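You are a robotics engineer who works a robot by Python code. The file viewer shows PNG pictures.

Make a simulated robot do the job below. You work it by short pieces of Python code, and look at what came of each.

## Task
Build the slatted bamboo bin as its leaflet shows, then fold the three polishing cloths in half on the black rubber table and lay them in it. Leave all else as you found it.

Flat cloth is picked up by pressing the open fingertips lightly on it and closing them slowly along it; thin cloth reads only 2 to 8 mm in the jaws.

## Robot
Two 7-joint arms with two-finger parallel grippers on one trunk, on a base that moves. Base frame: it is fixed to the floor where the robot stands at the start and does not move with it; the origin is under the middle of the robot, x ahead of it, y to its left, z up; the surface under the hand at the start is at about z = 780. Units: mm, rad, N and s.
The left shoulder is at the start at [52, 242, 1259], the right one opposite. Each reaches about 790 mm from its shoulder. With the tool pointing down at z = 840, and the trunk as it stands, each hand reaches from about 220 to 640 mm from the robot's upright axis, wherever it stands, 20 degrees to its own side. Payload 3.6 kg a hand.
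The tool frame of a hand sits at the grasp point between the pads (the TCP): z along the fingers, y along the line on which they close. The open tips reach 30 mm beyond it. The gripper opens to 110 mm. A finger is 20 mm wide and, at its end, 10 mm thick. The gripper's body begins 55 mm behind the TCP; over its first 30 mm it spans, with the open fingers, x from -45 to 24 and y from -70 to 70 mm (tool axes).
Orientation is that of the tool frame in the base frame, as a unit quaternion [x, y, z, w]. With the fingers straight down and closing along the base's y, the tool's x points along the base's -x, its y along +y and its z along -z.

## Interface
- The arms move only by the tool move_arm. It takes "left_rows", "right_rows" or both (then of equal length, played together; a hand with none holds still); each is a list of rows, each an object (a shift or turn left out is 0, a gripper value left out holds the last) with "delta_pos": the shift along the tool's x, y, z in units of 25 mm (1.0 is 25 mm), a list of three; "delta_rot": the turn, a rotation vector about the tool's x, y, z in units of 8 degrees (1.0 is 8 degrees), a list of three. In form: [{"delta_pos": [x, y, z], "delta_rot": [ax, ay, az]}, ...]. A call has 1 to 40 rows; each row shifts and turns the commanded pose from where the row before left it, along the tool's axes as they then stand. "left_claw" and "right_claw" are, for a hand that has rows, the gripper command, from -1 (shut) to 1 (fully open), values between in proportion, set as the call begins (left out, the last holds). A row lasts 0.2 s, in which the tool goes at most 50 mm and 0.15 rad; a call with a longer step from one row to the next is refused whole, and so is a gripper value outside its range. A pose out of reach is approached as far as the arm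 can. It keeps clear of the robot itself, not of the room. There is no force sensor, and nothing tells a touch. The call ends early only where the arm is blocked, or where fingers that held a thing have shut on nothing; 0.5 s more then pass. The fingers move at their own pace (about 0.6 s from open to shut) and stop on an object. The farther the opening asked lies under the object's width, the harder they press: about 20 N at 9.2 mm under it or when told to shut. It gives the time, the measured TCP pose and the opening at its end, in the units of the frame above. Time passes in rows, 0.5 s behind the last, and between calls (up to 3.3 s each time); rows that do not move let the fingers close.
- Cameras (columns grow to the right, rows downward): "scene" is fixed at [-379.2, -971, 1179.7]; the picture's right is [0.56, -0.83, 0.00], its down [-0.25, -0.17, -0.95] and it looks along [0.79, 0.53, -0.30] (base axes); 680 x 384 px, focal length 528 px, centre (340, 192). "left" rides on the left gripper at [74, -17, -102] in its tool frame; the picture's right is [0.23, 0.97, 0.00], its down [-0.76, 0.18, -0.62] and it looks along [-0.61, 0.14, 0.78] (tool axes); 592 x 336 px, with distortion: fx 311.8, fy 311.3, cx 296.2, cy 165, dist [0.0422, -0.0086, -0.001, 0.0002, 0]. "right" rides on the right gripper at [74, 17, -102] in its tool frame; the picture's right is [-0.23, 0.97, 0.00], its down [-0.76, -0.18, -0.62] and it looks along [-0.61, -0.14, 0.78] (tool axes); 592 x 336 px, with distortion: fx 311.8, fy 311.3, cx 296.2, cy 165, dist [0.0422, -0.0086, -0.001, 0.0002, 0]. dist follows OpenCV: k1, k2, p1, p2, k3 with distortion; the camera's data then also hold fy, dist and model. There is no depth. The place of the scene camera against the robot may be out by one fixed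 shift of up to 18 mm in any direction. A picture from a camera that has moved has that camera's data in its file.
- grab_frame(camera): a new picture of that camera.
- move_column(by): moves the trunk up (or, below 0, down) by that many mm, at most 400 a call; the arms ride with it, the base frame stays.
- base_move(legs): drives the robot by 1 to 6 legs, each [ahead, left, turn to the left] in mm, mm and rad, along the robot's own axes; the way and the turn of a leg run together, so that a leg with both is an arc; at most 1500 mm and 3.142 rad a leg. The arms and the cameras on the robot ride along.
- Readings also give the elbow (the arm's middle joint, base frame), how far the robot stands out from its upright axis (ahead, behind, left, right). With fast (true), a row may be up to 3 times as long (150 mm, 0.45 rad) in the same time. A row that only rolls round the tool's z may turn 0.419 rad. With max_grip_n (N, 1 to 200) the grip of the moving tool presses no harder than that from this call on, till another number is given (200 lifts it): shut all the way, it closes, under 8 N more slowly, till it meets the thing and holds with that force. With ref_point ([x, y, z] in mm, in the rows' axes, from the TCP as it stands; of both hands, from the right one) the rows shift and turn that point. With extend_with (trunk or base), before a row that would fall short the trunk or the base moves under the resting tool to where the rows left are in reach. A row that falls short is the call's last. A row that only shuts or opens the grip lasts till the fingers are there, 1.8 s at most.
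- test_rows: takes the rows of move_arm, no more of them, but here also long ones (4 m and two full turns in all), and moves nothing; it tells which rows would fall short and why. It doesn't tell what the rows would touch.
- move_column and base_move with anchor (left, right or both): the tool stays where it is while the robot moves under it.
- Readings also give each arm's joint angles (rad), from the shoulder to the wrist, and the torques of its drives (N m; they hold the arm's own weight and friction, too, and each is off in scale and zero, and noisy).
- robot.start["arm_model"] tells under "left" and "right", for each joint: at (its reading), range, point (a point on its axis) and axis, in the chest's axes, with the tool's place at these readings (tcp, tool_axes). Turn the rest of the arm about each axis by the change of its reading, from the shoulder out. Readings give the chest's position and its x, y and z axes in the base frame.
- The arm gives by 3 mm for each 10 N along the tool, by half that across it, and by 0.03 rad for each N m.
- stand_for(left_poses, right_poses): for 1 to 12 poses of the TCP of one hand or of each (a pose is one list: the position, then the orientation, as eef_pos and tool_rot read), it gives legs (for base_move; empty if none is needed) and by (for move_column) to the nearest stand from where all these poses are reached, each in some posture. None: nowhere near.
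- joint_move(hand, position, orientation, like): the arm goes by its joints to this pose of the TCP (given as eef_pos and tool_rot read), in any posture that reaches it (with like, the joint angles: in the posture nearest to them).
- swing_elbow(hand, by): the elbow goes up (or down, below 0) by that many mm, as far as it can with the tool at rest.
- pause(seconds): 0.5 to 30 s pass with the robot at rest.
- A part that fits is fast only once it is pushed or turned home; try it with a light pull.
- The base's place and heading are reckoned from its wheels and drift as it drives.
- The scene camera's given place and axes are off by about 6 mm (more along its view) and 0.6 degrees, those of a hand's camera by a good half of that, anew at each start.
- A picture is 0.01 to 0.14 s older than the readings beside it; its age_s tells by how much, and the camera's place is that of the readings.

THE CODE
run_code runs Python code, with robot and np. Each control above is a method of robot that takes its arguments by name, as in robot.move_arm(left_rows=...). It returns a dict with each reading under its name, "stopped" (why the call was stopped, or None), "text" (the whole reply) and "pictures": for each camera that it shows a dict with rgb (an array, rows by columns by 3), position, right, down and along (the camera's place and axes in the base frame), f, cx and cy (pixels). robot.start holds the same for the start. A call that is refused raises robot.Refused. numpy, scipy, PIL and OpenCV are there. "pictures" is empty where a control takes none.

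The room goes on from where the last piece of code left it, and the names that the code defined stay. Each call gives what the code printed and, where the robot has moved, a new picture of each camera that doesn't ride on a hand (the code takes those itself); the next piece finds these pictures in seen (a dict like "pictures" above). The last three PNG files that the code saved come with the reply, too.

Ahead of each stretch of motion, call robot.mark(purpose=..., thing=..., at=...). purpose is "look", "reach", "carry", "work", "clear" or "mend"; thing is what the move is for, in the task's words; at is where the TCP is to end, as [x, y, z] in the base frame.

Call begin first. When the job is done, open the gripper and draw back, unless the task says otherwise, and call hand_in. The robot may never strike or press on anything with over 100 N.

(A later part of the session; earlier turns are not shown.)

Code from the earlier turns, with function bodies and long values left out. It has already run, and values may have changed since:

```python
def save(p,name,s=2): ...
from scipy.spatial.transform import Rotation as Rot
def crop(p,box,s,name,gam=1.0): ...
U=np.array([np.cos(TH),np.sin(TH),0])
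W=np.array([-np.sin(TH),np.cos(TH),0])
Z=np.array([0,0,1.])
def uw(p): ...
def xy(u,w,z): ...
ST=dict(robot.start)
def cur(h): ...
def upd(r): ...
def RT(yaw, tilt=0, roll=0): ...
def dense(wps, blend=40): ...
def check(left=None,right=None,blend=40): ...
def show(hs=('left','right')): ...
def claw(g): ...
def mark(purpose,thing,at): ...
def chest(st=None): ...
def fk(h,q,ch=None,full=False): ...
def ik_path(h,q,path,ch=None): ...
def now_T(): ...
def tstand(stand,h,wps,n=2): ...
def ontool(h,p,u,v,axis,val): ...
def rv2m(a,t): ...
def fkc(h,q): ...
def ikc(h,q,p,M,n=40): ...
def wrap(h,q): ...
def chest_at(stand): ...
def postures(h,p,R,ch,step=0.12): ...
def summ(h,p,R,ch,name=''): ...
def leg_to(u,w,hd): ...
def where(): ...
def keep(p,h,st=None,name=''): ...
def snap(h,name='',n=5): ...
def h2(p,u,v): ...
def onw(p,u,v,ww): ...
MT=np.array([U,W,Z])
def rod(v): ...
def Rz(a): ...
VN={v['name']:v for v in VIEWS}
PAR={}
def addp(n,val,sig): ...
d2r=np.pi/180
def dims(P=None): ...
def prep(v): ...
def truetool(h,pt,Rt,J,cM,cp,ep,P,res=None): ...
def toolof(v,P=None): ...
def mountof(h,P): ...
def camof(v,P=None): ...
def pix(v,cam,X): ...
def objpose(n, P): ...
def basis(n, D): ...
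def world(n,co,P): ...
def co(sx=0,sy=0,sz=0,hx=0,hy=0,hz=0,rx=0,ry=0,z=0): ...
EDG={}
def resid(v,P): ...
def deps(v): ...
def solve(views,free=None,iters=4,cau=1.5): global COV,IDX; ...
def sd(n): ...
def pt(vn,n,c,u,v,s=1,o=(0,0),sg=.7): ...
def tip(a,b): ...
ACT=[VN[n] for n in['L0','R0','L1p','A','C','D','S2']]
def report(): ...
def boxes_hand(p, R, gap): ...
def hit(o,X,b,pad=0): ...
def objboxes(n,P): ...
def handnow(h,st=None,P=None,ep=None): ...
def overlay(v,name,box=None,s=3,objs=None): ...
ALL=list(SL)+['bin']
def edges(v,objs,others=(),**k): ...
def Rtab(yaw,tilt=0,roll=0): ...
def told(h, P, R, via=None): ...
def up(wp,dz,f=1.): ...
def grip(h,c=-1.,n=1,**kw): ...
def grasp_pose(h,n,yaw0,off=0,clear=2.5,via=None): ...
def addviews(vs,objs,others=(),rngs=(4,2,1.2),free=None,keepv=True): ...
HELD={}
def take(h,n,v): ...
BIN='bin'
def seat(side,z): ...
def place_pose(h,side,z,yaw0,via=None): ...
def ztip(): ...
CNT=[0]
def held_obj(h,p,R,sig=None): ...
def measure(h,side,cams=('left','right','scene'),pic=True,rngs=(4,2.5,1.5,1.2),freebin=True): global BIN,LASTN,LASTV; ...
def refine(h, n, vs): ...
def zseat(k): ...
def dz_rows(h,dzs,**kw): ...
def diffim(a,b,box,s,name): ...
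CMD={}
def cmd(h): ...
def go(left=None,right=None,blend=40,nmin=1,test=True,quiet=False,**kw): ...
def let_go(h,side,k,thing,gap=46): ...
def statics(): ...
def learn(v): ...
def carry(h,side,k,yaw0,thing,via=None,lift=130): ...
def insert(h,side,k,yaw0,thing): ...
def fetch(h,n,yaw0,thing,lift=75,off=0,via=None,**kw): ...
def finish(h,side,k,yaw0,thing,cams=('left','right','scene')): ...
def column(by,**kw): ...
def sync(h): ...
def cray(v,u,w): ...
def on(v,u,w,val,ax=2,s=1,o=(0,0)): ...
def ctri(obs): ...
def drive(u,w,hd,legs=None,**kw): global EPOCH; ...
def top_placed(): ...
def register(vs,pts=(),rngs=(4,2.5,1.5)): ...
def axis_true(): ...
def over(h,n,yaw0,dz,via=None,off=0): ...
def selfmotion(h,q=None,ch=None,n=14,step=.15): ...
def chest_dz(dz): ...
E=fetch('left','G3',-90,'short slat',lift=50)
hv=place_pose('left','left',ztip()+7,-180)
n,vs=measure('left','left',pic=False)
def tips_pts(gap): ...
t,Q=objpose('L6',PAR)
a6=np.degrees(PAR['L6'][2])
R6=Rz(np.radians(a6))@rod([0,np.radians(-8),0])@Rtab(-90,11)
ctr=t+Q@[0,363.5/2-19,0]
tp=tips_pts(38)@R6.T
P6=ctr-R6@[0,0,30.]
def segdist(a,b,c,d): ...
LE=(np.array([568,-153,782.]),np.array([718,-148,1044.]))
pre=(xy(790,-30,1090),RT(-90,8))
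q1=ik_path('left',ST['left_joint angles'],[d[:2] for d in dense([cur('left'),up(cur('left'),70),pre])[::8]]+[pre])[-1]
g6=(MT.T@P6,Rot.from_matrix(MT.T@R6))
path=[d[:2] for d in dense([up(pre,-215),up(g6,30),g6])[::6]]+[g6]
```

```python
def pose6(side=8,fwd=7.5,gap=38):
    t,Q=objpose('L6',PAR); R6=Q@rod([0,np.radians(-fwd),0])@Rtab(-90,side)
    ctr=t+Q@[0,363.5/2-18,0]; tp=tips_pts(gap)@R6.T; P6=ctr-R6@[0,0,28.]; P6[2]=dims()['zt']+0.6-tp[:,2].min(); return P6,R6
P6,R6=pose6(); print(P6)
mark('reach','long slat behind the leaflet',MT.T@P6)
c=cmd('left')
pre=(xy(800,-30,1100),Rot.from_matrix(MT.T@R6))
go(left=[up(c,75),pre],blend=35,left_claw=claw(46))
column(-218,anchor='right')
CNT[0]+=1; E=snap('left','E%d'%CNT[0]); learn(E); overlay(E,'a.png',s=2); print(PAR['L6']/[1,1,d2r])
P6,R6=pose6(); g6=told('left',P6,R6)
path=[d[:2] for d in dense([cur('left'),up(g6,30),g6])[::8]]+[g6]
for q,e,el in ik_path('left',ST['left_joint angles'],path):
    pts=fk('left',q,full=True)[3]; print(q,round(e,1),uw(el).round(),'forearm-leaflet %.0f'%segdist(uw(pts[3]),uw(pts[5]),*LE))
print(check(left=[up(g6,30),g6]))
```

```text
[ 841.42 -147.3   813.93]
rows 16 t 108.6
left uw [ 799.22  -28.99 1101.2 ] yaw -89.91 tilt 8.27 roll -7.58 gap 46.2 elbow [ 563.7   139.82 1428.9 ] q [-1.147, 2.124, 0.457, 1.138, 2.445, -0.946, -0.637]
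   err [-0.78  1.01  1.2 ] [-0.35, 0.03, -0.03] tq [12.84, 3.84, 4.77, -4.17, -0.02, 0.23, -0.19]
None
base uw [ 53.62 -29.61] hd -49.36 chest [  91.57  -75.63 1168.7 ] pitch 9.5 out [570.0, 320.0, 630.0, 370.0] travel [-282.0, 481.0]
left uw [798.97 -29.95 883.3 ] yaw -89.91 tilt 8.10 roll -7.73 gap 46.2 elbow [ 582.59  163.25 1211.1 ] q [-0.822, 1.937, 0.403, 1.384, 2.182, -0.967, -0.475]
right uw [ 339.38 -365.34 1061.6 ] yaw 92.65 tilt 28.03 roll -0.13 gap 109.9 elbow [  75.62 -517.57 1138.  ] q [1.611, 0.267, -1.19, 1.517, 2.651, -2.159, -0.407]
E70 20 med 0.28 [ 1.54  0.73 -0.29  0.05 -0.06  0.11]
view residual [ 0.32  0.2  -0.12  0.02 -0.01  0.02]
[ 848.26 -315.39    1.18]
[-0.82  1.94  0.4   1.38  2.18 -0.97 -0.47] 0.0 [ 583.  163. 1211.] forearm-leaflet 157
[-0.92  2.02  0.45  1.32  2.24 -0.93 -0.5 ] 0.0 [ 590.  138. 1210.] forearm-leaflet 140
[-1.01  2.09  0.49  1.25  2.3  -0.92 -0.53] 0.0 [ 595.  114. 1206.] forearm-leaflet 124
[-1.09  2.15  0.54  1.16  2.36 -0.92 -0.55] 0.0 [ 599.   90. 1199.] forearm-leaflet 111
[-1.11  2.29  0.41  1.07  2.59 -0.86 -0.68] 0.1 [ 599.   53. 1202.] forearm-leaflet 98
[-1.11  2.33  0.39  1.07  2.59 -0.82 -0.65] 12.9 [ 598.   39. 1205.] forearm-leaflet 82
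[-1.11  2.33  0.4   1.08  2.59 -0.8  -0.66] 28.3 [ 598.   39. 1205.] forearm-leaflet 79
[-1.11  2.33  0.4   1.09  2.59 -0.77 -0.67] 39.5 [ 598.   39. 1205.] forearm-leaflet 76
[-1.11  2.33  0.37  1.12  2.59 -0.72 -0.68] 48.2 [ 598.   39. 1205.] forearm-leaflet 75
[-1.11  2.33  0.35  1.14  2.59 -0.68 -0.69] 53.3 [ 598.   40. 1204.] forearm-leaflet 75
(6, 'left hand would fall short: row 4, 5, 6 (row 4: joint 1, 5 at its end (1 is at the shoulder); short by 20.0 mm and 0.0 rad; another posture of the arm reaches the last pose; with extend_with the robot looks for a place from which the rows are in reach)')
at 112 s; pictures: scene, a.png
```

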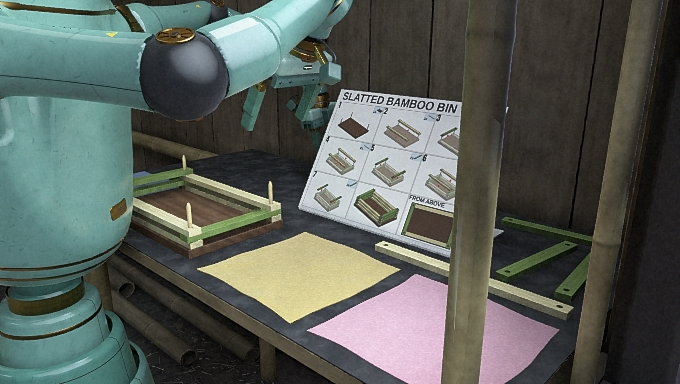

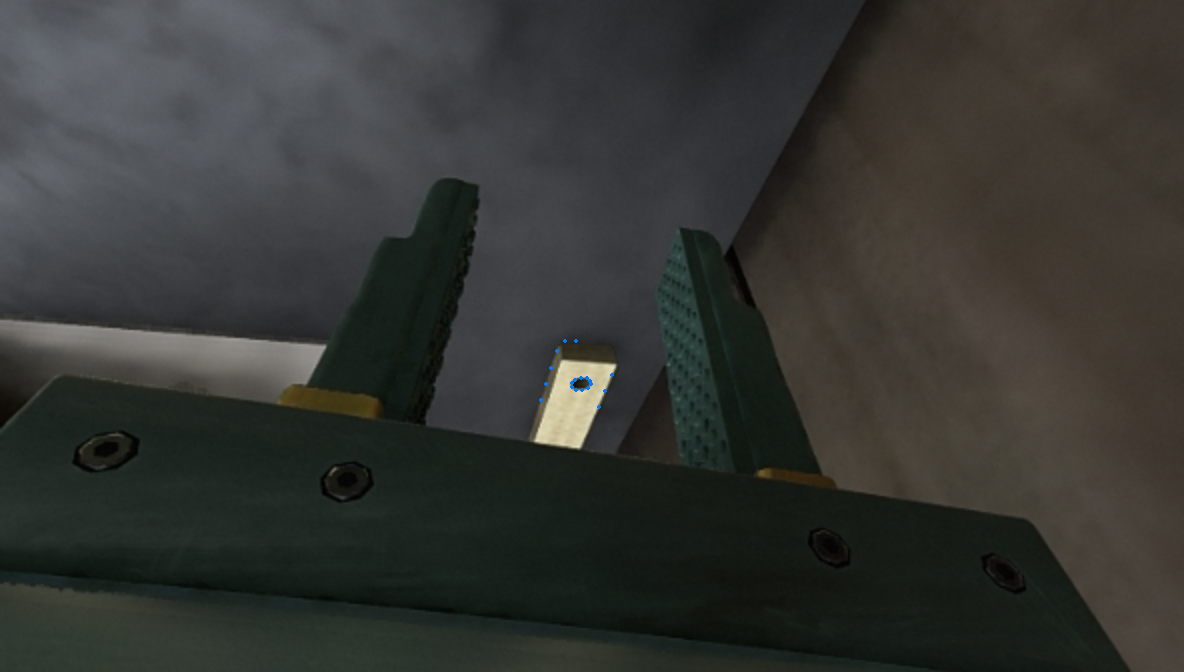

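```python
selfmotion('left',n=16)
def simjoint(h,tgt,like,n=9):
    cp,cR=chest(); s=ikc(h,like,cR.inv().apply(tgt[0]-cp),(cR.inv()*tgt[1]).as_matrix()); q1=s[0]; q0=np.array(ST[h+'_joint angles']); print('goal',q1)
    for t in np.linspace(0,1,n):
        P,R,J,pts=fk(h,q0+(q1-q0)*t,full=True); bx=boxes_hand(MT@P,MT@R.as_matrix(),46)
        hi=np.max([c_+np.abs(R_)@hf for c_,R_,hf in bx],0); lo=np.min([c_-np.abs(R_)@hf for c_,R_,hf in bx],0)
        print(uw(P).round(),'hand lo',lo.round(),'hi',hi.round(),'elbow',uw(pts[3]).round(),'wrist',uw(pts[5]).round())
    return q1
tg=(cur('left')[0]-U*10,cur('left')[1])
q1=simjoint('left',tg,[0.5,1.2,-0.35,1.4,1.9,-1.8,-0.2])
```

```text
dir 1
   [-0.94  1.87  0.62  1.38  2.09 -1.07 -0.41] [ 581.  175. 1192.] mg 0.21
   [-1.1   1.82  0.85  1.38  2.03 -1.15 -0.37] [ 579.  183. 1177.] mg 0.05
   [-1.18  1.8   0.96  1.38  2.01 -1.18 -0.36] [ 578.  185. 1171.] mg -0.03
dir -1
   [-0.75  2.03  0.21  1.38  2.31 -0.86 -0.57] [ 584.  146. 1231.] mg 0.40
   [-0.72  2.13  0.06  1.38  2.48 -0.75 -0.7 ] [ 585.  125. 1248.] mg 0.38
   [-0.72  2.22 -0.06  1.38  2.67 -0.67 -0.85] [ 584.  103. 1261.] mg 0.19
   [-0.74  2.3  -0.16  1.38  2.89 -0.62 -1.01] [ 583.   82. 1270.] mg -0.02
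goal [ 0.56  1.2  -0.32  1.44  1.73 -1.72 -0.17]
[799. -30. 883.] hand lo [728. -69. 847.] hi [ 849.   43. 1129.] elbow [ 583.  163. 1211.] wrist [ 773.   -3. 1070.]
[810.  10. 902.] hand lo [732. -32. 865.] hi [ 860.   79. 1148.] elbow [ 571.  193. 1209.] wrist [ 779.   32. 1088.]
[813.  42. 910.] hand lo [731.  -3. 873.] hi [ 863.  108. 1156.] elbow [ 560.  218. 1199.] wrist [ 780.   61. 1096.]
[811.  63. 908.] hand lo [728.  17. 871.] hi [ 862.  129. 1154.] elbow [ 551.  237. 1181.] wrist [ 779.   81. 1095.]
[806.  70. 901.] hand lo [726.  24. 864.] hi [ 857.  137. 1146.] elbow [ 544.  247. 1157.] wrist [ 776.   89. 1087.]
[800.  64. 890.] hand lo [724.  19. 854.] hi [ 852.  133. 1136.] elbow [ 541.  248. 1131.] wrist [ 773.   84. 1077.]
[795.  44. 881.] hand lo [722.  -0. 845.] hi [ 848.  115. 1127.] elbow [ 542.  240. 1105.] wrist [ 771.   66. 1068.]
[791.  12. 878.] hand lo [719. -30. 842.] hi [ 843.   84. 1123.] elbow [ 546.  222. 1081.] wrist [ 768.   36. 1065.]
[789. -30. 883.] hand lo [718. -69. 847.] hi [ 839.   42. 1129.] elbow [ 554.  197. 1064.] wrist [ 763.   -4. 1070.]
at 112 s; pictures: none, as the robot has not moved
```

```python
tg=(xy(808,-70,880),g6[1])
q1=simjoint('left',tg,[0.65,1.15,-0.45,1.3,1.8,-1.7,-0.25],5)
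def jmove(h,tg,like):
    r=upd(robot.joint_move(hand=h,position=list(map(float,tg[0])),orientation=list(map(float,tg[1].as_quat())),like=list(map(float,like)))); print(r['stopped']); CMD[h]=None; show([h]); return r
jmove('left',tg,q1)
CNT[0]+=1; E=snap('left','E%d'%CNT[0]); learn(E); overlay(E,'a.png',s=2); print(PAR['L6']/[1,1,d2r])
P6,R6=pose6(); g6=told('left',P6,R6)
path=[d[:2] for d in dense([cur('left'),up(g6,30),g6])[::8]]+[g6]
for q,e,el in ik_path('left',ST['left_joint angles'],path):
    pts=fk('left',q,full=True)[3]; print(q,round(e,1),uw(el).round(),'forearm-leaflet %.0f'%segdist(uw(pts[3]),uw(pts[5]),*LE))
print(check(left=[up(g6,30),g6]))
```

```text
goal [ 0.82  1.07 -0.49  1.28  1.68 -1.77 -0.21]
[799. -30. 883.] hand lo [728. -69. 847.] hi [ 849.   43. 1129.] elbow [ 583.  163. 1211.] wrist [ 773.   -3. 1070.]
[825.  61. 912.] hand lo [735.  15. 875.] hi [ 874.  128. 1158.] elbow [ 556.  226. 1193.] wrist [ 787.   80. 1098.]
[818.  89. 890.] hand lo [734.  42. 853.] hi [ 870.  159. 1136.] elbow [ 542.  249. 1139.] wrist [ 787.  109. 1076.]
[809.  38. 862.] hand lo [737.  -6. 827.] hi [ 863.  113. 1108.] elbow [ 547.  221. 1081.] wrist [ 787.   63. 1049.]
[808. -70. 880.] hand lo [ 737. -108.  844.] hi [ 859.    2. 1126.] elbow [ 568.  150. 1053.] wrist [ 784.  -43. 1067.]
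None
left uw [807.89 -70.03 880.5 ] yaw -90.86 tilt 7.88 roll -7.62 gap 46.2 elbow [ 568.38  149.7  1052.9 ] q [0.817, 1.077, -0.485, 1.281, 1.682, -1.775, -0.197]
E71 29 med 0.12 [-0.04  0.32 -0.38  0.03  0.01  0.  ]
view residual [-0.03  0.19 -0.26  0.02  0.01 -0.  ]
[ 848.28 -315.65    1.18]
[ 0.82  1.08 -0.49  1.28  1.68 -1.77 -0.2 ] 0.0 [ 569.  150. 1053.] forearm-leaflet 125
[ 0.88  1.   -0.51  1.2   1.63 -1.78 -0.22] 0.0 [ 572.  126. 1045.] forearm-leaflet 112
[ 0.94  0.93 -0.53  1.1   1.57 -1.77 -0.25] 0.0 [ 574.  101. 1041.] forearm-leaflet 101
[ 1.01  0.85 -0.55  0.99  1.51 -1.75 -0.29] 0.0 [ 575.   75. 1039.] forearm-leaflet 89
[ 1.08  0.77 -0.57  0.86  1.45 -1.71 -0.35] 0.0 [ 576.   48. 1041.] forearm-leaflet 76
[ 1.13  0.72 -0.58  0.75  1.4  -1.67 -0.4 ] 0.0 [ 575.   28. 1044.] forearm-leaflet 68
[ 1.13  0.69 -0.59  0.69  1.37 -1.61 -0.45] 0.0 [ 573.   19. 1042.] forearm-leaflet 67
[ 1.13  0.67 -0.59  0.64  1.36 -1.56 -0.49] 0.0 [ 571.   14. 1040.] forearm-leaflet 68
(5, 'every row is in reach')
at 115 s; pictures: scene, a.png
```

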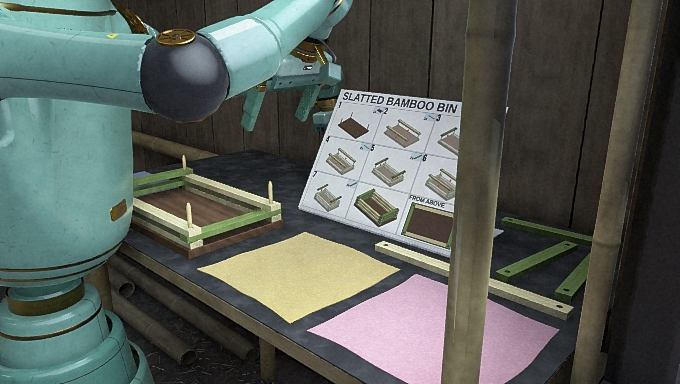

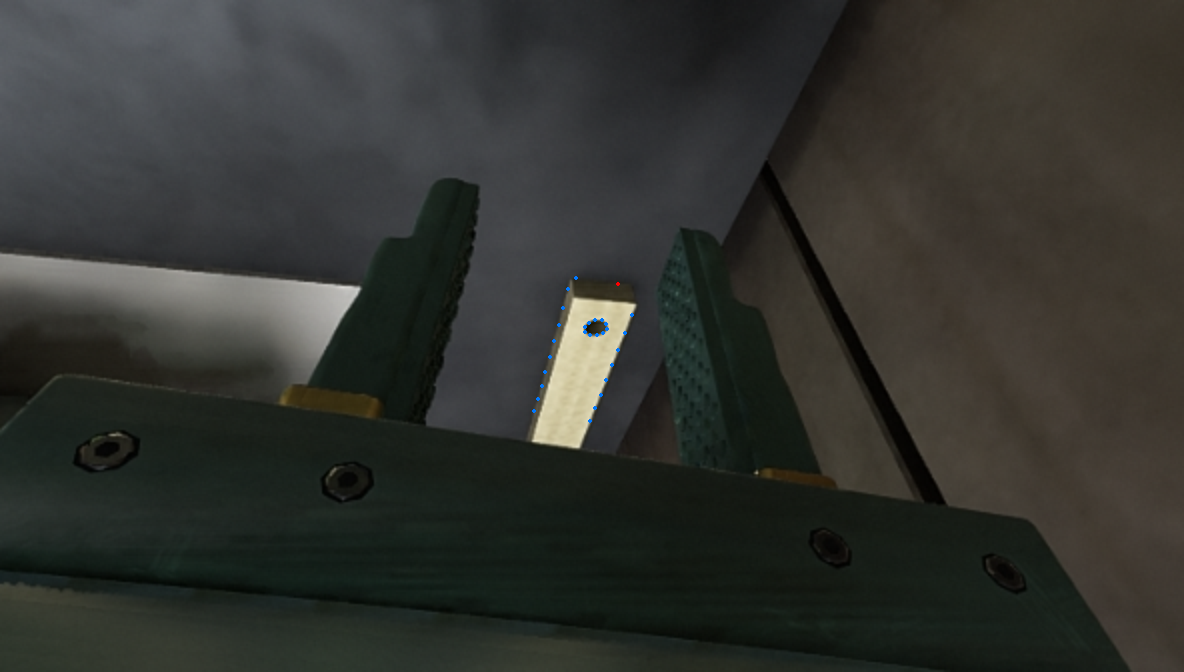

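```python
for uu in(895,900,905): print(uu,on(E,768,165,uu,0,2),on(E,930,495,uu,0,2))
def pose6(side=10,fwd=7.5,gap=38):
    t,Q=objpose('L6',PAR); R6=Q@rod([0,np.radians(-fwd),0])@Rtab(-90,side)
    ctr=t+Q@[0,363.5/2-14,0]; tp=tips_pts(gap)@R6.T; P6=ctr-R6@[0,0,28.]; P6[2]=dims()['zt']+0.6-tp[:,2].min(); return P6,R6
P6,R6=pose6(); g6=told('left',P6,R6)
q=ik_path('left',ST['left_joint angles'],[d[:2] for d in dense([cur('left'),g6])[::8]]+[g6])[-1][0]; pts=fk('left',q,full=True)[3]; print(P6,segdist(uw(pts[3]),uw(pts[5]),*LE))
assert -90<on(E,768,165,900,0,2)[1]<-72
mark('reach','long slat behind the leaflet',g6[0])
go(left=[(g6[0]+Z*20+W*22,g6[1],.6),(g6[0]+Z*3,g6[1],.25),up(g6,0,.2)],blend=15,left_claw=claw(38))
CNT[0]+=1; E=snap('left','E%d'%CNT[0]); prep(E); overlay(E,'a.png',s=2,objs=['L6'])
```

```text
895 [895.   -75.9  767.57] [895.   -77.53 902.51]
900 [900.   -80.57 758.99] [900.   -82.27 899.79]
905 [905.   -85.25 750.41] [905.   -87.02 897.08]
[ 841.13 -143.15  813.95] 78.5853978183381
rows 7 t 117.1
left uw [ 840.39 -156.25  817.5 ] yaw -90.84 tilt 10.02 roll -7.48 gap 38.5 elbow [ 571.07   26.75 1036.  ] q [1.096, 0.703, -0.564, 0.691, 1.388, -1.564, -0.497]
   err [-0.84  0.64  1.94] [0.02, 0.26, -0.01] tq [15.11, 2.94, 2.93, 3.07, -0.03, 0.46, -0.12]
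at 117 s; pictures: scene, a.png
```

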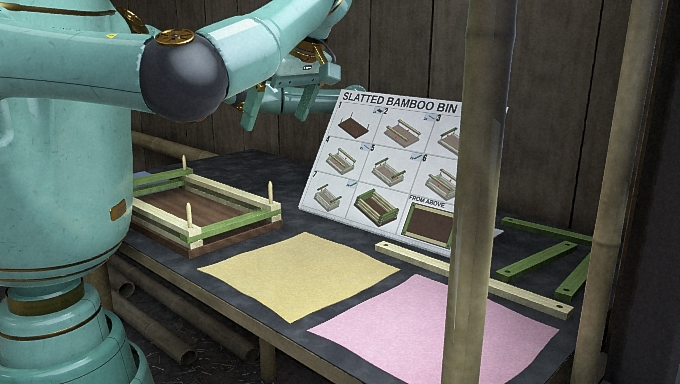

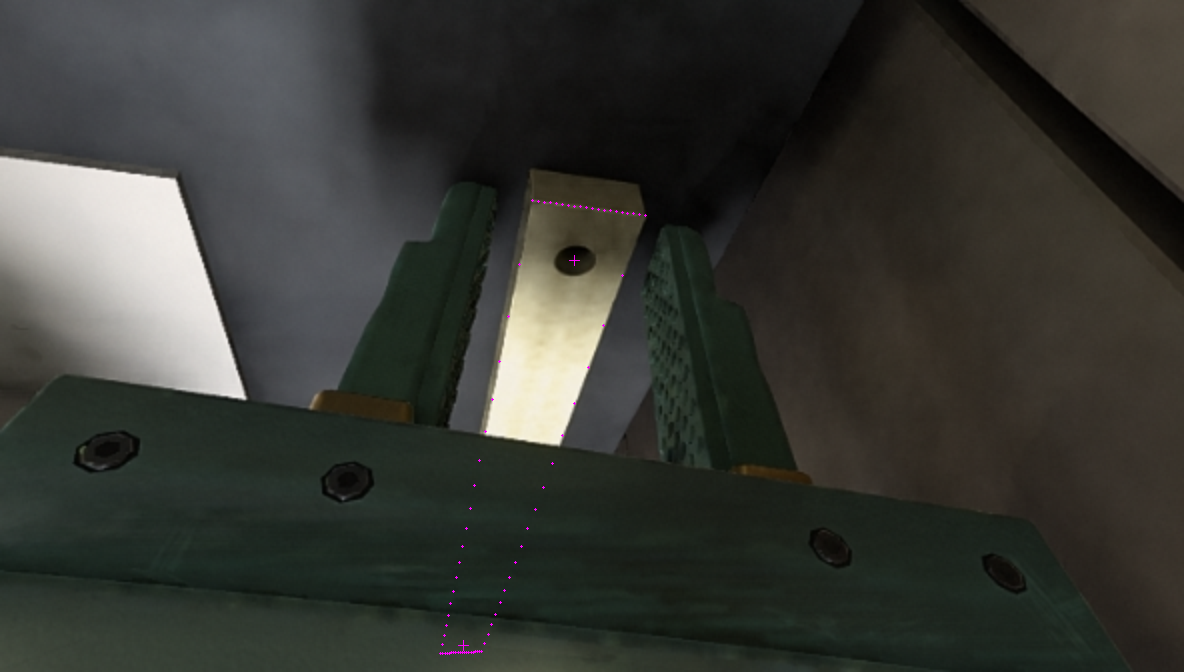

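```python
grip('left'); show(['left']); print(ST['left_joint torques'])
CNT[0]+=1; E=snap('left','E%d'%CNT[0]); prep(E); overlay(E,'a.png',s=2,objs=['L6'])
```

```text
gap 26.2 None
left uw [ 840.16 -156.69  817.  ] yaw -90.86 tilt 10.18 roll -7.50 gap 26.2 elbow [ 570.84   27.52 1036.1 ] q [1.093, 0.705, -0.562, 0.696, 1.391, -1.564, -0.497]
[14.85, 3.14, 2.84, 2.8, -0.13, 0.38, -0.24]
at 118 s; pictures: scene, a.png
```

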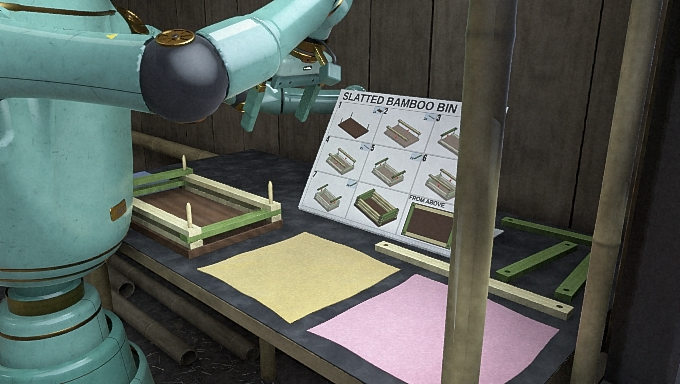

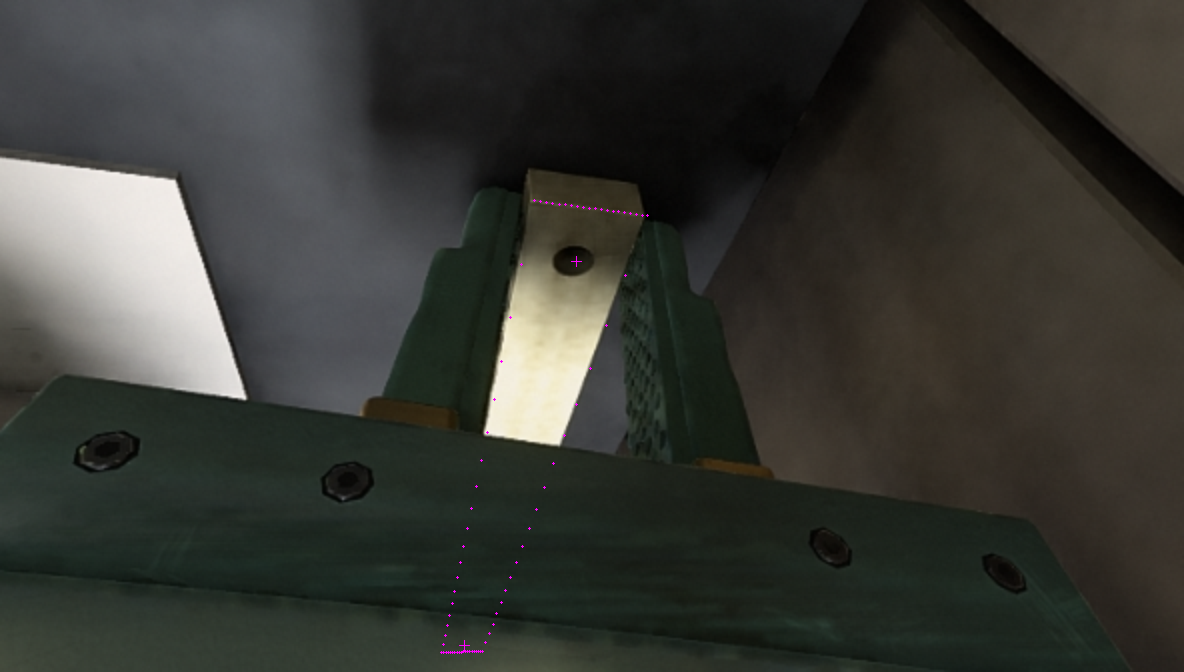

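```python
c=cmd('left'); p0=c[0]+Z*5
mark('work','long slat behind the leaflet',p0+W*265-U*52)
go(left=[(p0+W*8,c[1],.3),(p0+W*70-U*10,c[1],.55),(p0+W*180-U*48,c[1],.55),(p0+W*265-U*52,c[1],.55)],blend=30)
CNT[0]+=1; E=snap('left','E%d'%CNT[0]); prep(E); save(E,'a.png'); S4=snap('scene','S4',8); crop(S4,(180,120,360,220),7,'b.png',.8)
```

```text
rows 13 t 120.8
left uw [789.77 108.77 820.  ] yaw -91.12 tilt 10.24 roll -7.61 gap 25.5 elbow [ 543.51  246.97 1158.9 ] q [-0.206, 1.606, -0.243, 1.323, 2.138, -0.916, -0.855]
   err [ 0.53  0.66 -0.56] [-0.22, 0.17, -0.26] tq [6.88, 12.86, 6.0, -1.98, -0.03, 0.13, -0.17]
at 121 s; pictures: scene, a.png, b.png
```

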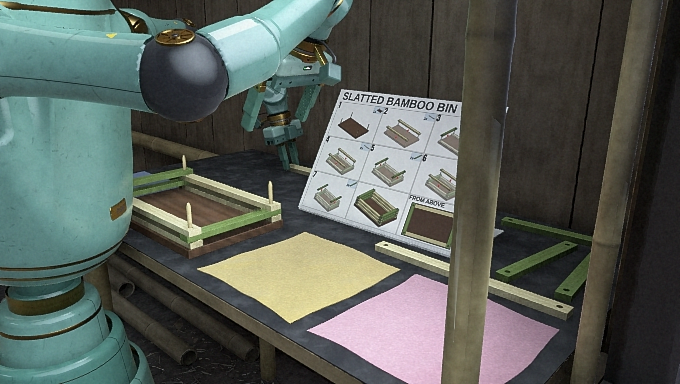

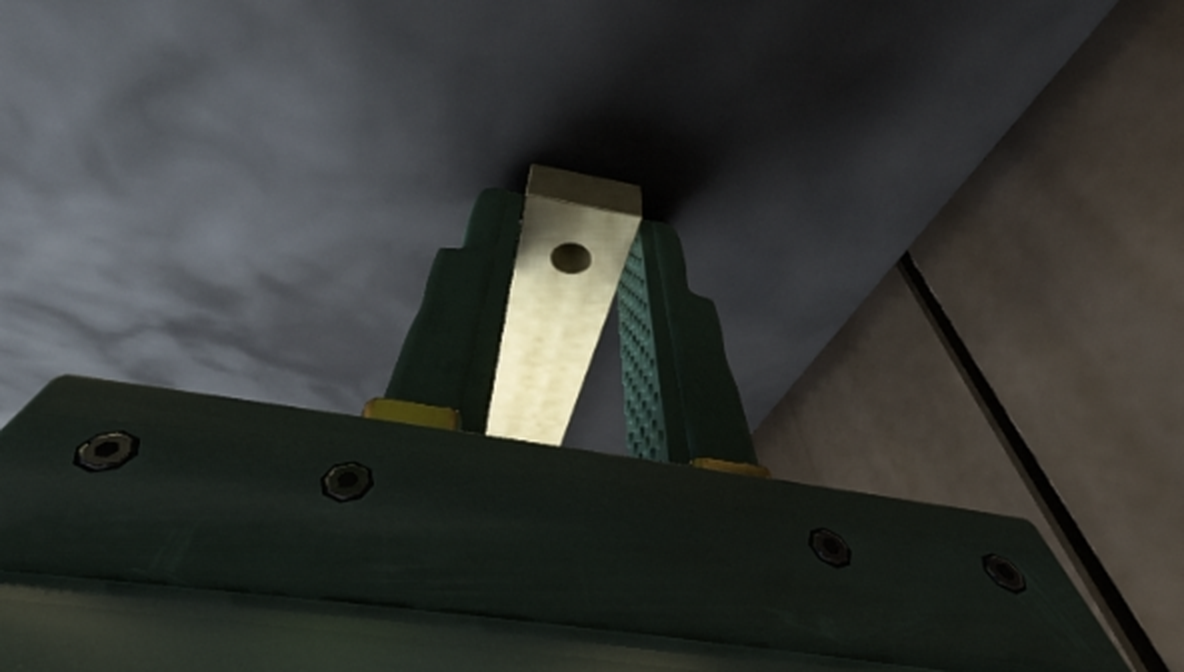

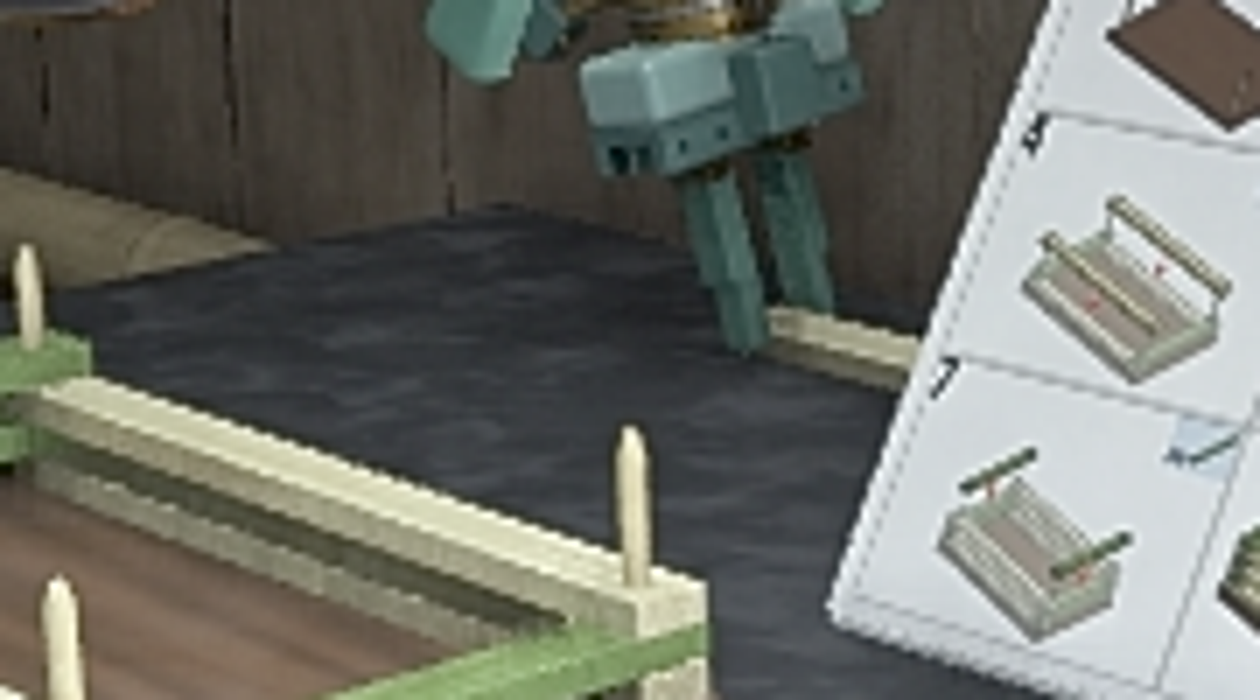

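```python
c=cmd('left'); go(left=[(c[0]-Z*2.5,c[1],.3)],quiet=True); grip('left',claw(46))
CNT[0]+=1; E=snap('left','E%d'%CNT[0]); prep(E); VN[E['name']]=E
hp=on(E,571,258,dims()['zt']+dims()['ts'],2,2); print(hp)
addp('L7',[hp[0]+3,hp[1]-166,1.0*d2r],[10,10,3*d2r]); ALL.remove('L6'); ALL.append('L7')
for rng in(7,4,2,1.2):
    edges(E,['L7'],rng=rng); solve([E],free={'L7'},iters=3,cau=rng)
print(PAR['L7']/[1,1,d2r],sd('L7')/[1,1,d2r]); overlay(E,'a.png',s=2,objs=['L7']); show(['left'])
g=grasp_pose('left','L7',-90); c=cmd('left')
print(check(left=[(c[0]+Z*22-W*25,c[1]),up(g,22),up(g,0,.5)],blend=20))
selfmotion('left',n=8)
```

```text
gap 45.8 None
[788.43 116.75 790.13]
[795.59 -49.76   1.78] [0.44 0.1  0.17]
left uw [789.31 108.49 817.7 ] yaw -91.01 tilt 10.18 roll -7.35 gap 45.8 elbow [ 542.2   248.79 1153.9 ] q [-0.201, 1.587, -0.229, 1.318, 2.119, -0.935, -0.841]
(7, 'every row is in reach')
dir 1
   [-0.39  1.63 -0.1   1.32  2.18 -0.88 -0.88] [ 546.  243. 1164.] mg 0.69
   [-0.5   1.74 -0.14  1.32  2.34 -0.76 -0.99] [ 556.  226. 1186.] mg 0.52
   [-0.58  1.83 -0.2   1.32  2.54 -0.66 -1.14] [ 565.  207. 1203.] mg 0.32
   [-0.64  1.92 -0.25  1.32  2.76 -0.6  -1.3 ] [ 572.  189. 1214.] mg 0.10
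dir -1
   [ 0.02  1.58 -0.43  1.32  2.11 -0.95 -0.83] [ 542.  250. 1153.] mg 0.75
   [ 0.23  1.58 -0.64  1.32  2.11 -0.95 -0.83] [ 541.  250. 1152.] mg 0.76
   [ 0.44  1.58 -0.86  1.32  2.1  -0.95 -0.83] [ 541.  250. 1152.] mg 0.76
   [ 0.66  1.57 -1.07  1.32  2.1  -0.95 -0.83] [ 541.  250. 1151.] mg 0.76
at 122 s; pictures: scene, a.png
```

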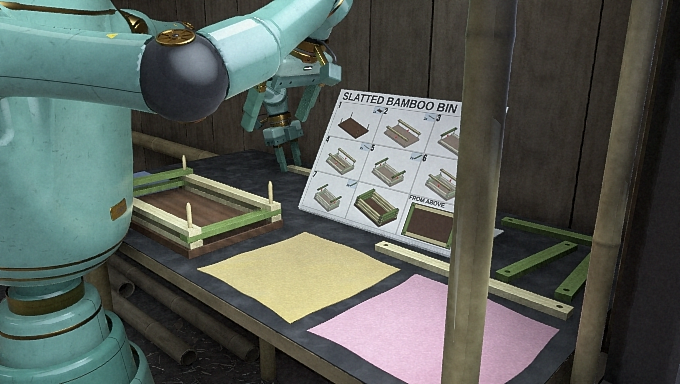

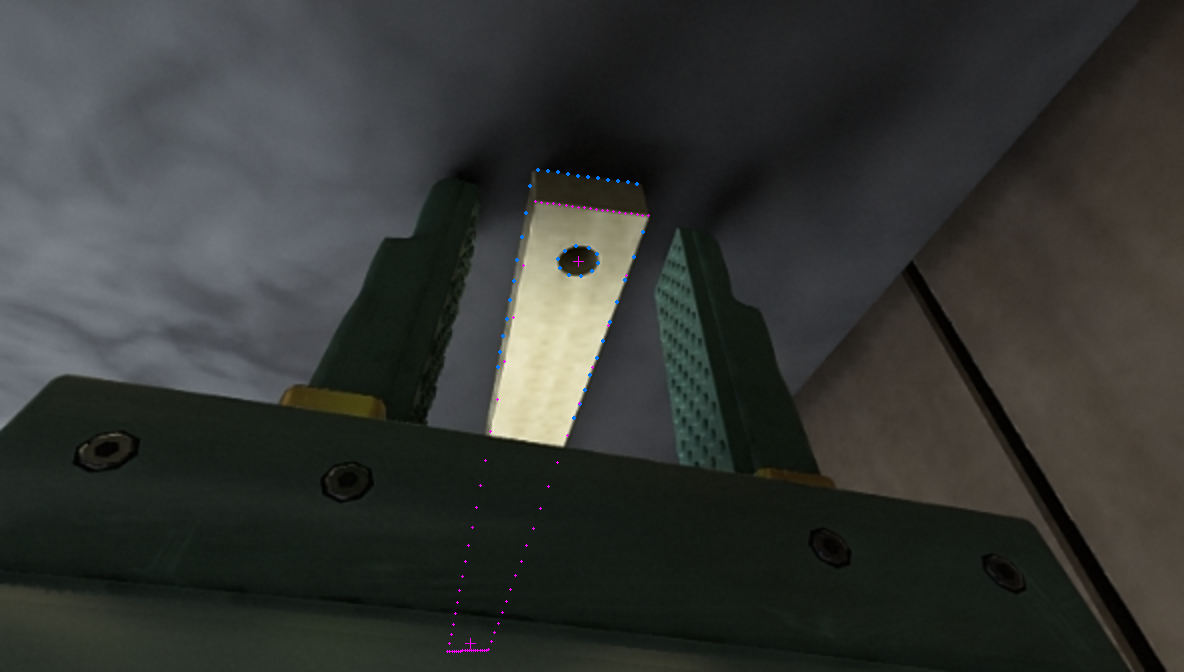

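```python
ACT.append(E)
mark('reach','long slat',g[0])
go(left=[(c[0]+Z*22-W*25,c[1]),up(g,22),up(g,0,.5)],blend=20)
CNT[0]+=1; E=snap('left','E%d'%CNT[0]); learn(E); overlay(E,'a.png',s=2)
p,R=toolof(E); t,Q=objpose('L7',PAR); rel=R.T@(t-p); print('slat in tool',rel,Rot.from_matrix(R.T@Q).as_euler('xyz',degrees=True))
```

```text
rows 7 t 123.5
left uw [797.5 -62.8 813. ] yaw -89.24 tilt 0.15 roll -0.17 gap 45.5 elbow [ 564.65  110.8  1026.  ] q [0.848, 0.923, -0.517, 1.049, 1.611, -1.871, -0.234]
   err [0.23 0.19 0.18] [-0.07, 0.08, -0.27] tq [11.15, 7.12, 4.54, 2.24, -0.04, -0.1, -0.14]
E76 66 med 0.24 [ 0.39  0.01  1.49  0.   -0.01  0.01]
view residual [ 0.06  0.    1.31  0.   -0.01 -0.  ]
slat in tool [ 0.05 -0.56 33.8 ] [-179.86    0.07   89.8 ]
at 124 s; pictures: scene, a.png
```

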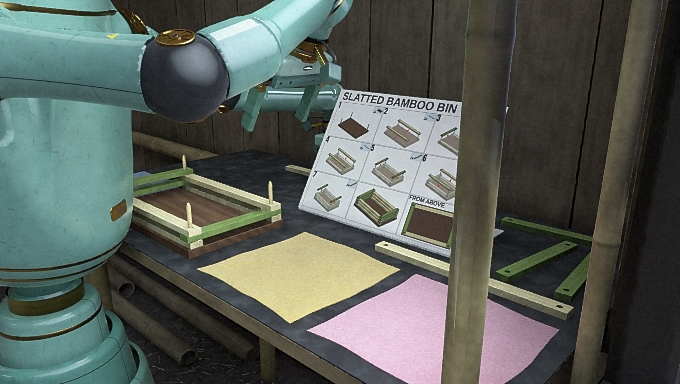

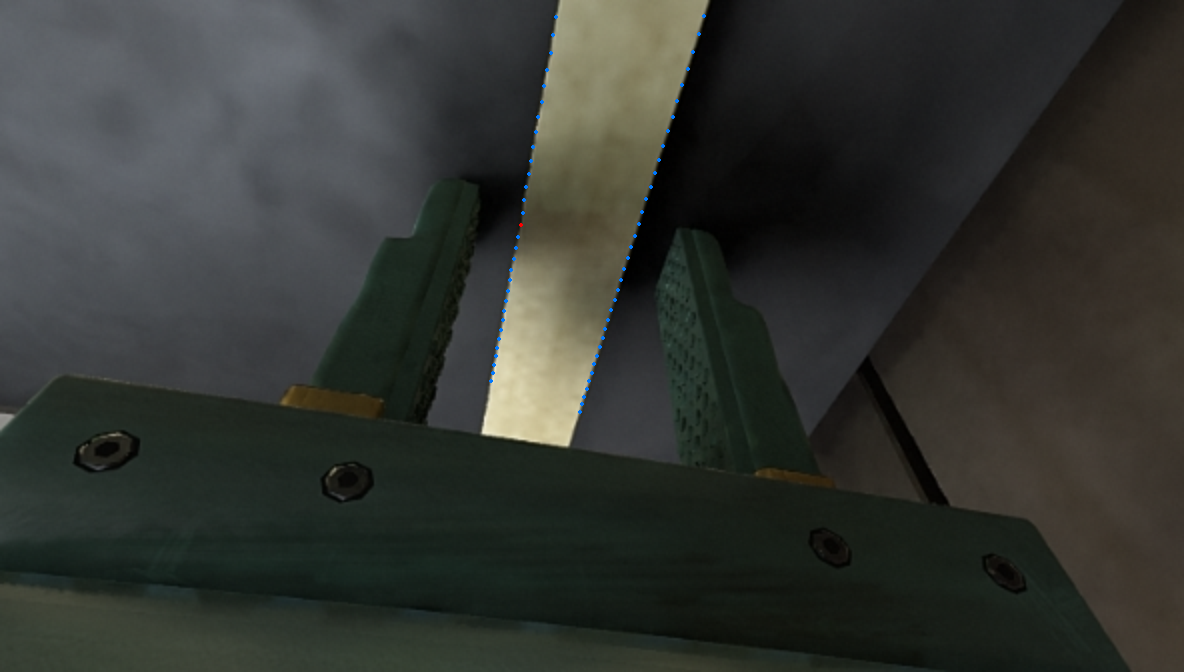

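```python
zs=dims()['zt']+dims()['ts']; S2=VN['S2']; A=VN['A']
def sc(u,v,z=zs): return on(S2,u,v,z,2,6,(360,190))
print('G4',sc(884,488),sc(1243,326),'G5',sc(1238,598),sc(1385,380),sc(1355,540),'G6',sc(904,177),sc(1395,278),sc(1395,306))
print('A: G4',on(A,1491,352,zs,2,5,(0,120)),'G5',on(A,1483,442,zs,2,5,(0,120)),on(A,1640,448,zs,2,5,(0,120)))
a,b=sc(884,488),sc(1243,326); d=b-a; addp('G4',[*((a+b)/2)[:2],np.arctan2(-d[0],d[1])],[10,10,3*d2r])
a=sc(1238,598); d=(sc(1385,380)-sc(1170,608)); d/=np.linalg.norm(d); addp('G5',[*(a+d*96)[:2],np.arctan2(-d[0],d[1])],[10,10,3*d2r])
a=sc(904,177); d=(sc(1395,306)-sc(850,180)); d/=np.linalg.norm(d); addp('G6',[*(a+d*96)[:2],np.arctan2(d[0],-d[1])],[10,10,3*d2r])
for n in('G4','G5','G6'): ALL.append(n); print(n,PAR[n]/[1,1,d2r])
for v in(S2,A):
    old=EDG[v['name']]
    for rng in(3,1.5):
        edges(v,['G4','G5','G6'],['L5'],rng=rng); new=EDG[v['name']]; EDG[v['name']]={**old,**new}; solve([S2,A],free={'G4','G5','G6'},iters=3,cau=rng)
for n in('G4','G5','G6'): print(n,PAR[n]/[1,1,d2r],sd(n)/[1,1,d2r])
overlay(S2,'b.png',(470,200,620,330),8,['G4','G5','G6'])
print('table right edge',on(S2,1285,960,778,2,6,(360,190)),on(S2,1110,1160,778,2,6,(360,190)))
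for v,u,w in[(VN['B'],545,430),(VN['B'],985,20),(VN['B'],370,597),(VN['B'],290,668)]: print([on(v,u,w,ww,1,5).round() for ww in(-830,-845)])
print('bar',ctri([(S2,459,384),(VN['B'],50/5,600/5)]),[on(S2,459,384,ww,1).round() for ww in(-820,-835,-850)],[on(VN['B'],50,600,ww,1,5).round() for ww in(-820,-835,-850)],[on(A,712,390,ww,1,5,(0,120)).round() for ww in(-820,-835,-850)])
print('bar2',[on(S2,587,384,ww,1).round() for ww in(-820,-835,-850,-870)],[on(A,1208,470,ww,1,5,(0,120)).round() for ww in(-820,-835,-850,-870)])
```

```text
G4 [ 576.1  -669.42  790.17] [ 766.27 -698.41  790.17] G5 [ 579.66 -767.87  790.17] [ 754.03 -746.34  790.17] [ 636.08 -778.32  790.17] G6 [ 819.21 -557.12  790.17] [ 842.85 -719.48  790.17] [ 817.69 -727.93  790.17]
A: G4 [ 575.93 -669.67  790.17] G5 [ 578.34 -766.33  790.17] [ 670.33 -757.32  790.17]
G4 [ 671.19 -683.92  -98.67]
G5 [ 675.51 -762.56  -86.83]
G6 [ 827.04 -652.8     4.68]
G4 [ 672.19 -685.07  -98.82] [1.05 0.4  0.31]
G5 [ 674.59 -762.15  -86.4 ] [1.25 0.35 0.31]
G6 [ 823.18 -653.8     3.57] [0.83 1.3  0.79]
table right edge [ 440.24 -832.94  778.  ] [ 345.52 -833.14  778.  ]
[array([ 128., -830.,  633.]), array([ 128., -845.,  614.])]
[array([ 126., -830.,   83.]), array([ 126., -845.,   41.])]
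[array([ 130., -830.,  731.]), array([ 130., -845.,  716.])]
[array([ 129., -830.,  765.]), array([ 130., -845.,  751.])]
bar (array([ 125.36, -799.29,  853.75]), [43.0, 43.0]) [array([ 156., -820.,  875.]), array([ 128., -835.,  899.]), array([ 100., -850.,  922.])] [array([  92., -820.,  796.]), array([  91., -835.,  783.]), array([  89., -850.,  771.])] [array([ 104., -820.,  769.]), array([  96., -835.,  760.]), array([  88., -850.,  751.])]
bar2 [array([ 583., -820.,  638.]), array([ 523., -835.,  680.]), array([ 462., -850.,  721.]), array([ 381., -870.,  777.])] [array([ 413., -820.,  795.]), array([ 411., -835.,  787.]), array([ 408., -850.,  779.]), array([ 405., -870.,  768.])]
at 124 s; pictures: b.png
```

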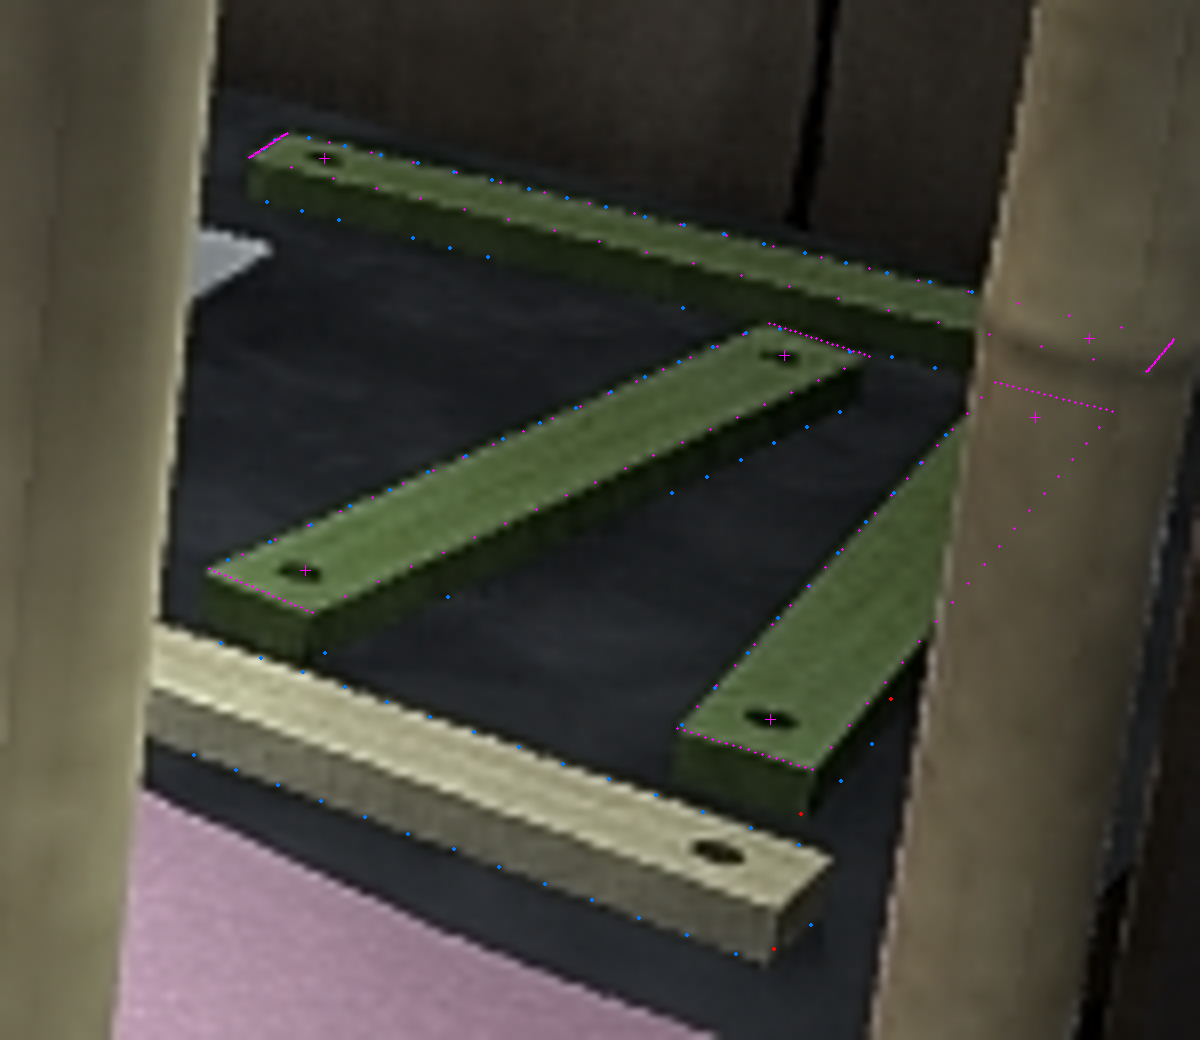

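```python
take('left','L7',E); grip('left')
mark('carry','long slat',xy(258,-32,877))
c=cmd('left')
go(left=[(c[0]+Z*25+W*15,c[1],.7),(c[0]+Z*45+W*115-U*30,c[1]),(xy(600,40,895),RT(-89))],blend=40)
column(68,anchor='right')
def leafdist(X):
    # distance of points (table axes) to the leaflet's face
    a,b=np.meshgrid(np.linspace(0,1,15),np.linspace(0,1,15)); a=a.ravel()[:,None];b=b.ravel()[:,None]
    Q=(np.array([568,-153,782.])*(1-a)+np.array([577,-571,782.])*a)*(1-b)+(np.array([718,-148,1044.])*(1-a)+np.array([729,-568,1044.])*a)*b
    return np.linalg.norm(np.atleast_2d(X)[:,None]-Q[None],axis=2).min()
def bodypts(h):
    P,R,J,pts=fk(h,ST[h+'_joint angles'],full=True); out=dict(tip=[P+R.apply([0,0,30])],elbow=[pts[3]],wrist=[pts[5]])
    if h in HELD: out['slat']=[P+R.apply([s,0,25]) for s in np.linspace(-182,182,7)]
    return {k:np.array(v) for k,v in out.items()}
def sweep(lg,n=7):
    t0,Q0=now_T()
    for f in np.linspace(0,1,n):
        a=lg[2]*f; V=np.array([[np.sin(a),-(1-np.cos(a))],[1-np.cos(a),np.sin(a)]])/a if abs(a)>1e-6 else np.eye(2)
        t=t0+Q0.apply([*(V@np.array(lg[:2])*f),0]); Q=Rot.from_euler('z',a); s='axis %s'%uw(t)[:2].round()
        for h in('left','right'):
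            for k,X in bodypts(h).items():
                Y=(Q.apply(X-t0)+t)@MT.T
                if k in('slat','elbow','tip'): s+=' %s.%s %s d%.0f'%(h[0],k,Y[[0,-1]].round().tolist() if k=='slat' else Y[0].round(),leafdist(Y))
        print(s)
sweep(leg_to(52,-423,43))
```

```text
in hand before closing [ 0.05 -0.56 33.8 ] [-179.86    0.07   89.8 ]
gap 25.2 None
rows 9 t 126.6
left uw [600.43  41.23 895.  ] yaw -88.99 tilt 0.09 roll 0.08 gap 25.2 elbow [ 521.58  238.46 1283.1 ] q [0.188, 2.014, -0.665, 2.208, 1.857, -0.946, 0.024]
   err [0.43 1.23 0.  ] [-0.08, 0.09, 0.01] tq [6.17, 10.34, 4.57, -1.04, -0.23, 0.06, -0.11]
None
base uw [ 53.62 -29.61] hd -49.36 chest [  77.98  -59.9  1236.5 ] pitch 6.1 out [570.0, 320.0, 600.0, 360.0] travel [-350.0, 413.0]
left uw [600.87  40.39 962.6 ] yaw -88.99 tilt 0.09 roll 0.08 gap 25.2 elbow [ 519.62  243.1  1344.1 ] q [0.007, 1.986, -0.517, 2.145, 1.894, -0.977, 0.03]
right uw [ 339.71 -364.88 1059.7 ] yaw 92.58 tilt 28.13 roll -0.07 gap 109.9 elbow [  64.48 -491.92 1161.9 ] q [1.405, 0.243, -1.192, 1.435, 2.475, -2.124, -0.552]
axis [ 54. -30.] l.tip [600.  41. 933.] d197 l.elbow [ 520.  243. 1344.] d531 l.slat [[604.0, -141.0, 938.0], [597.0, 223.0, 938.0]] d48 r.tip [ 338. -350. 1033.] d328 r.elbow [  64. -492. 1162.] d633
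axis [  8. -87.] l.tip [517. 126. 933.] d302 l.elbow [ 385.  300. 1344.] d633 l.slat [[568.0, -48.0, 938.0], [465.0, 301.0, 938.0]] d129 r.tip [ 368. -320. 1033.] d303 r.elbow [ 141. -530. 1162.] d567
axis [ -21. -154.] l.tip [413. 187. 933.] d398 l.elbow [ 240.  319. 1344.] d732 l.slat [[509.0, 32.0, 938.0], [317.0, 341.0, 938.0]] d224 r.tip [ 388. -283. 1033.] d284 r.elbow [ 225. -546. 1162.] d495
axis [ -31. -226.] l.tip [297. 217. 933.] d483 l.elbow [  95.  299. 1344.] d822 l.slat [[430.0, 93.0, 938.0], [163.0, 341.0, 938.0]] d315 r.tip [ 398. -243. 1033.] d275 r.elbow [ 310. -539. 1162.] d421
axis [ -22. -298.] l.tip [177. 216. 933.] d558 l.elbow [ -39.  242. 1344.] d896 l.slat [[339.0, 132.0, 938.0], [16.0, 300.0, 938.0]] d397 r.tip [ 396. -201. 1033.] d275 r.elbow [ 390. -509. 1162.] d351
axis [   7. -366.] l.tip [ 62. 183. 933.] d626 l.elbow [-153.  150. 1344.] d954 l.slat [[240.0, 145.0, 938.0], [-116.0, 221.0, 938.0]] d470 r.tip [ 384. -161. 1033.] d285 r.elbow [ 460. -460. 1162.] d290
axis [  52. -423.] l.tip [-41. 120. 933.] d684 l.elbow [-239.   32. 1344.] d997 l.slat [[141.0, 131.0, 938.0], [-222.0, 110.0, 938.0]] d536 r.tip [ 361. -125. 1033.] d306 r.elbow [ 514. -393. 1162.] d241
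at 128 s; pictures: scene
```

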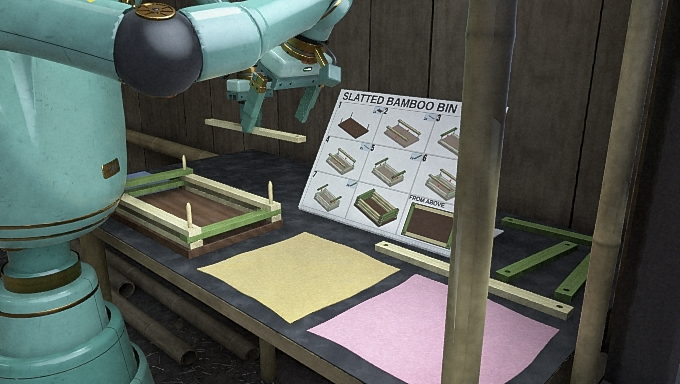

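```python
mark('reach','short slat',xy(672,-685,812))
drive(52,-420,44)
A=snap('left','A3'); B=snap('right','B3'); prep(A);prep(B)
overlay(B,'b.png',s=2,objs=[BIN]+top_placed()); save(A,'a.png')
```

```text
[[  21.53 -438.54    1.61]]
None
base uw [  48.15 -430.54] hd 43.63 chest [  73.93 -405.19 1236.6 ] pitch 6.1 out [570.0, 320.0, 600.0, 370.0] travel [-350.0, 413.0]
left uw [-55.49 111.16 963.1 ] yaw 4.16 tilt 0.11 roll -0.01 gap 25.2 elbow [-252.28   19.01 1345.1 ] q [0.007, 1.988, -0.517, 2.145, 1.895, -0.977, 0.03]
right uw [ 364.52 -127.16 1060.5 ] yaw -174.26 tilt 28.12 roll -0.16 gap 109.9 elbow [ 506.58 -395.09 1163.  ] q [1.407, 0.243, -1.192, 1.435, 2.477, -2.126, -0.552]
at 133 s; pictures: scene, b.png, a.png
```

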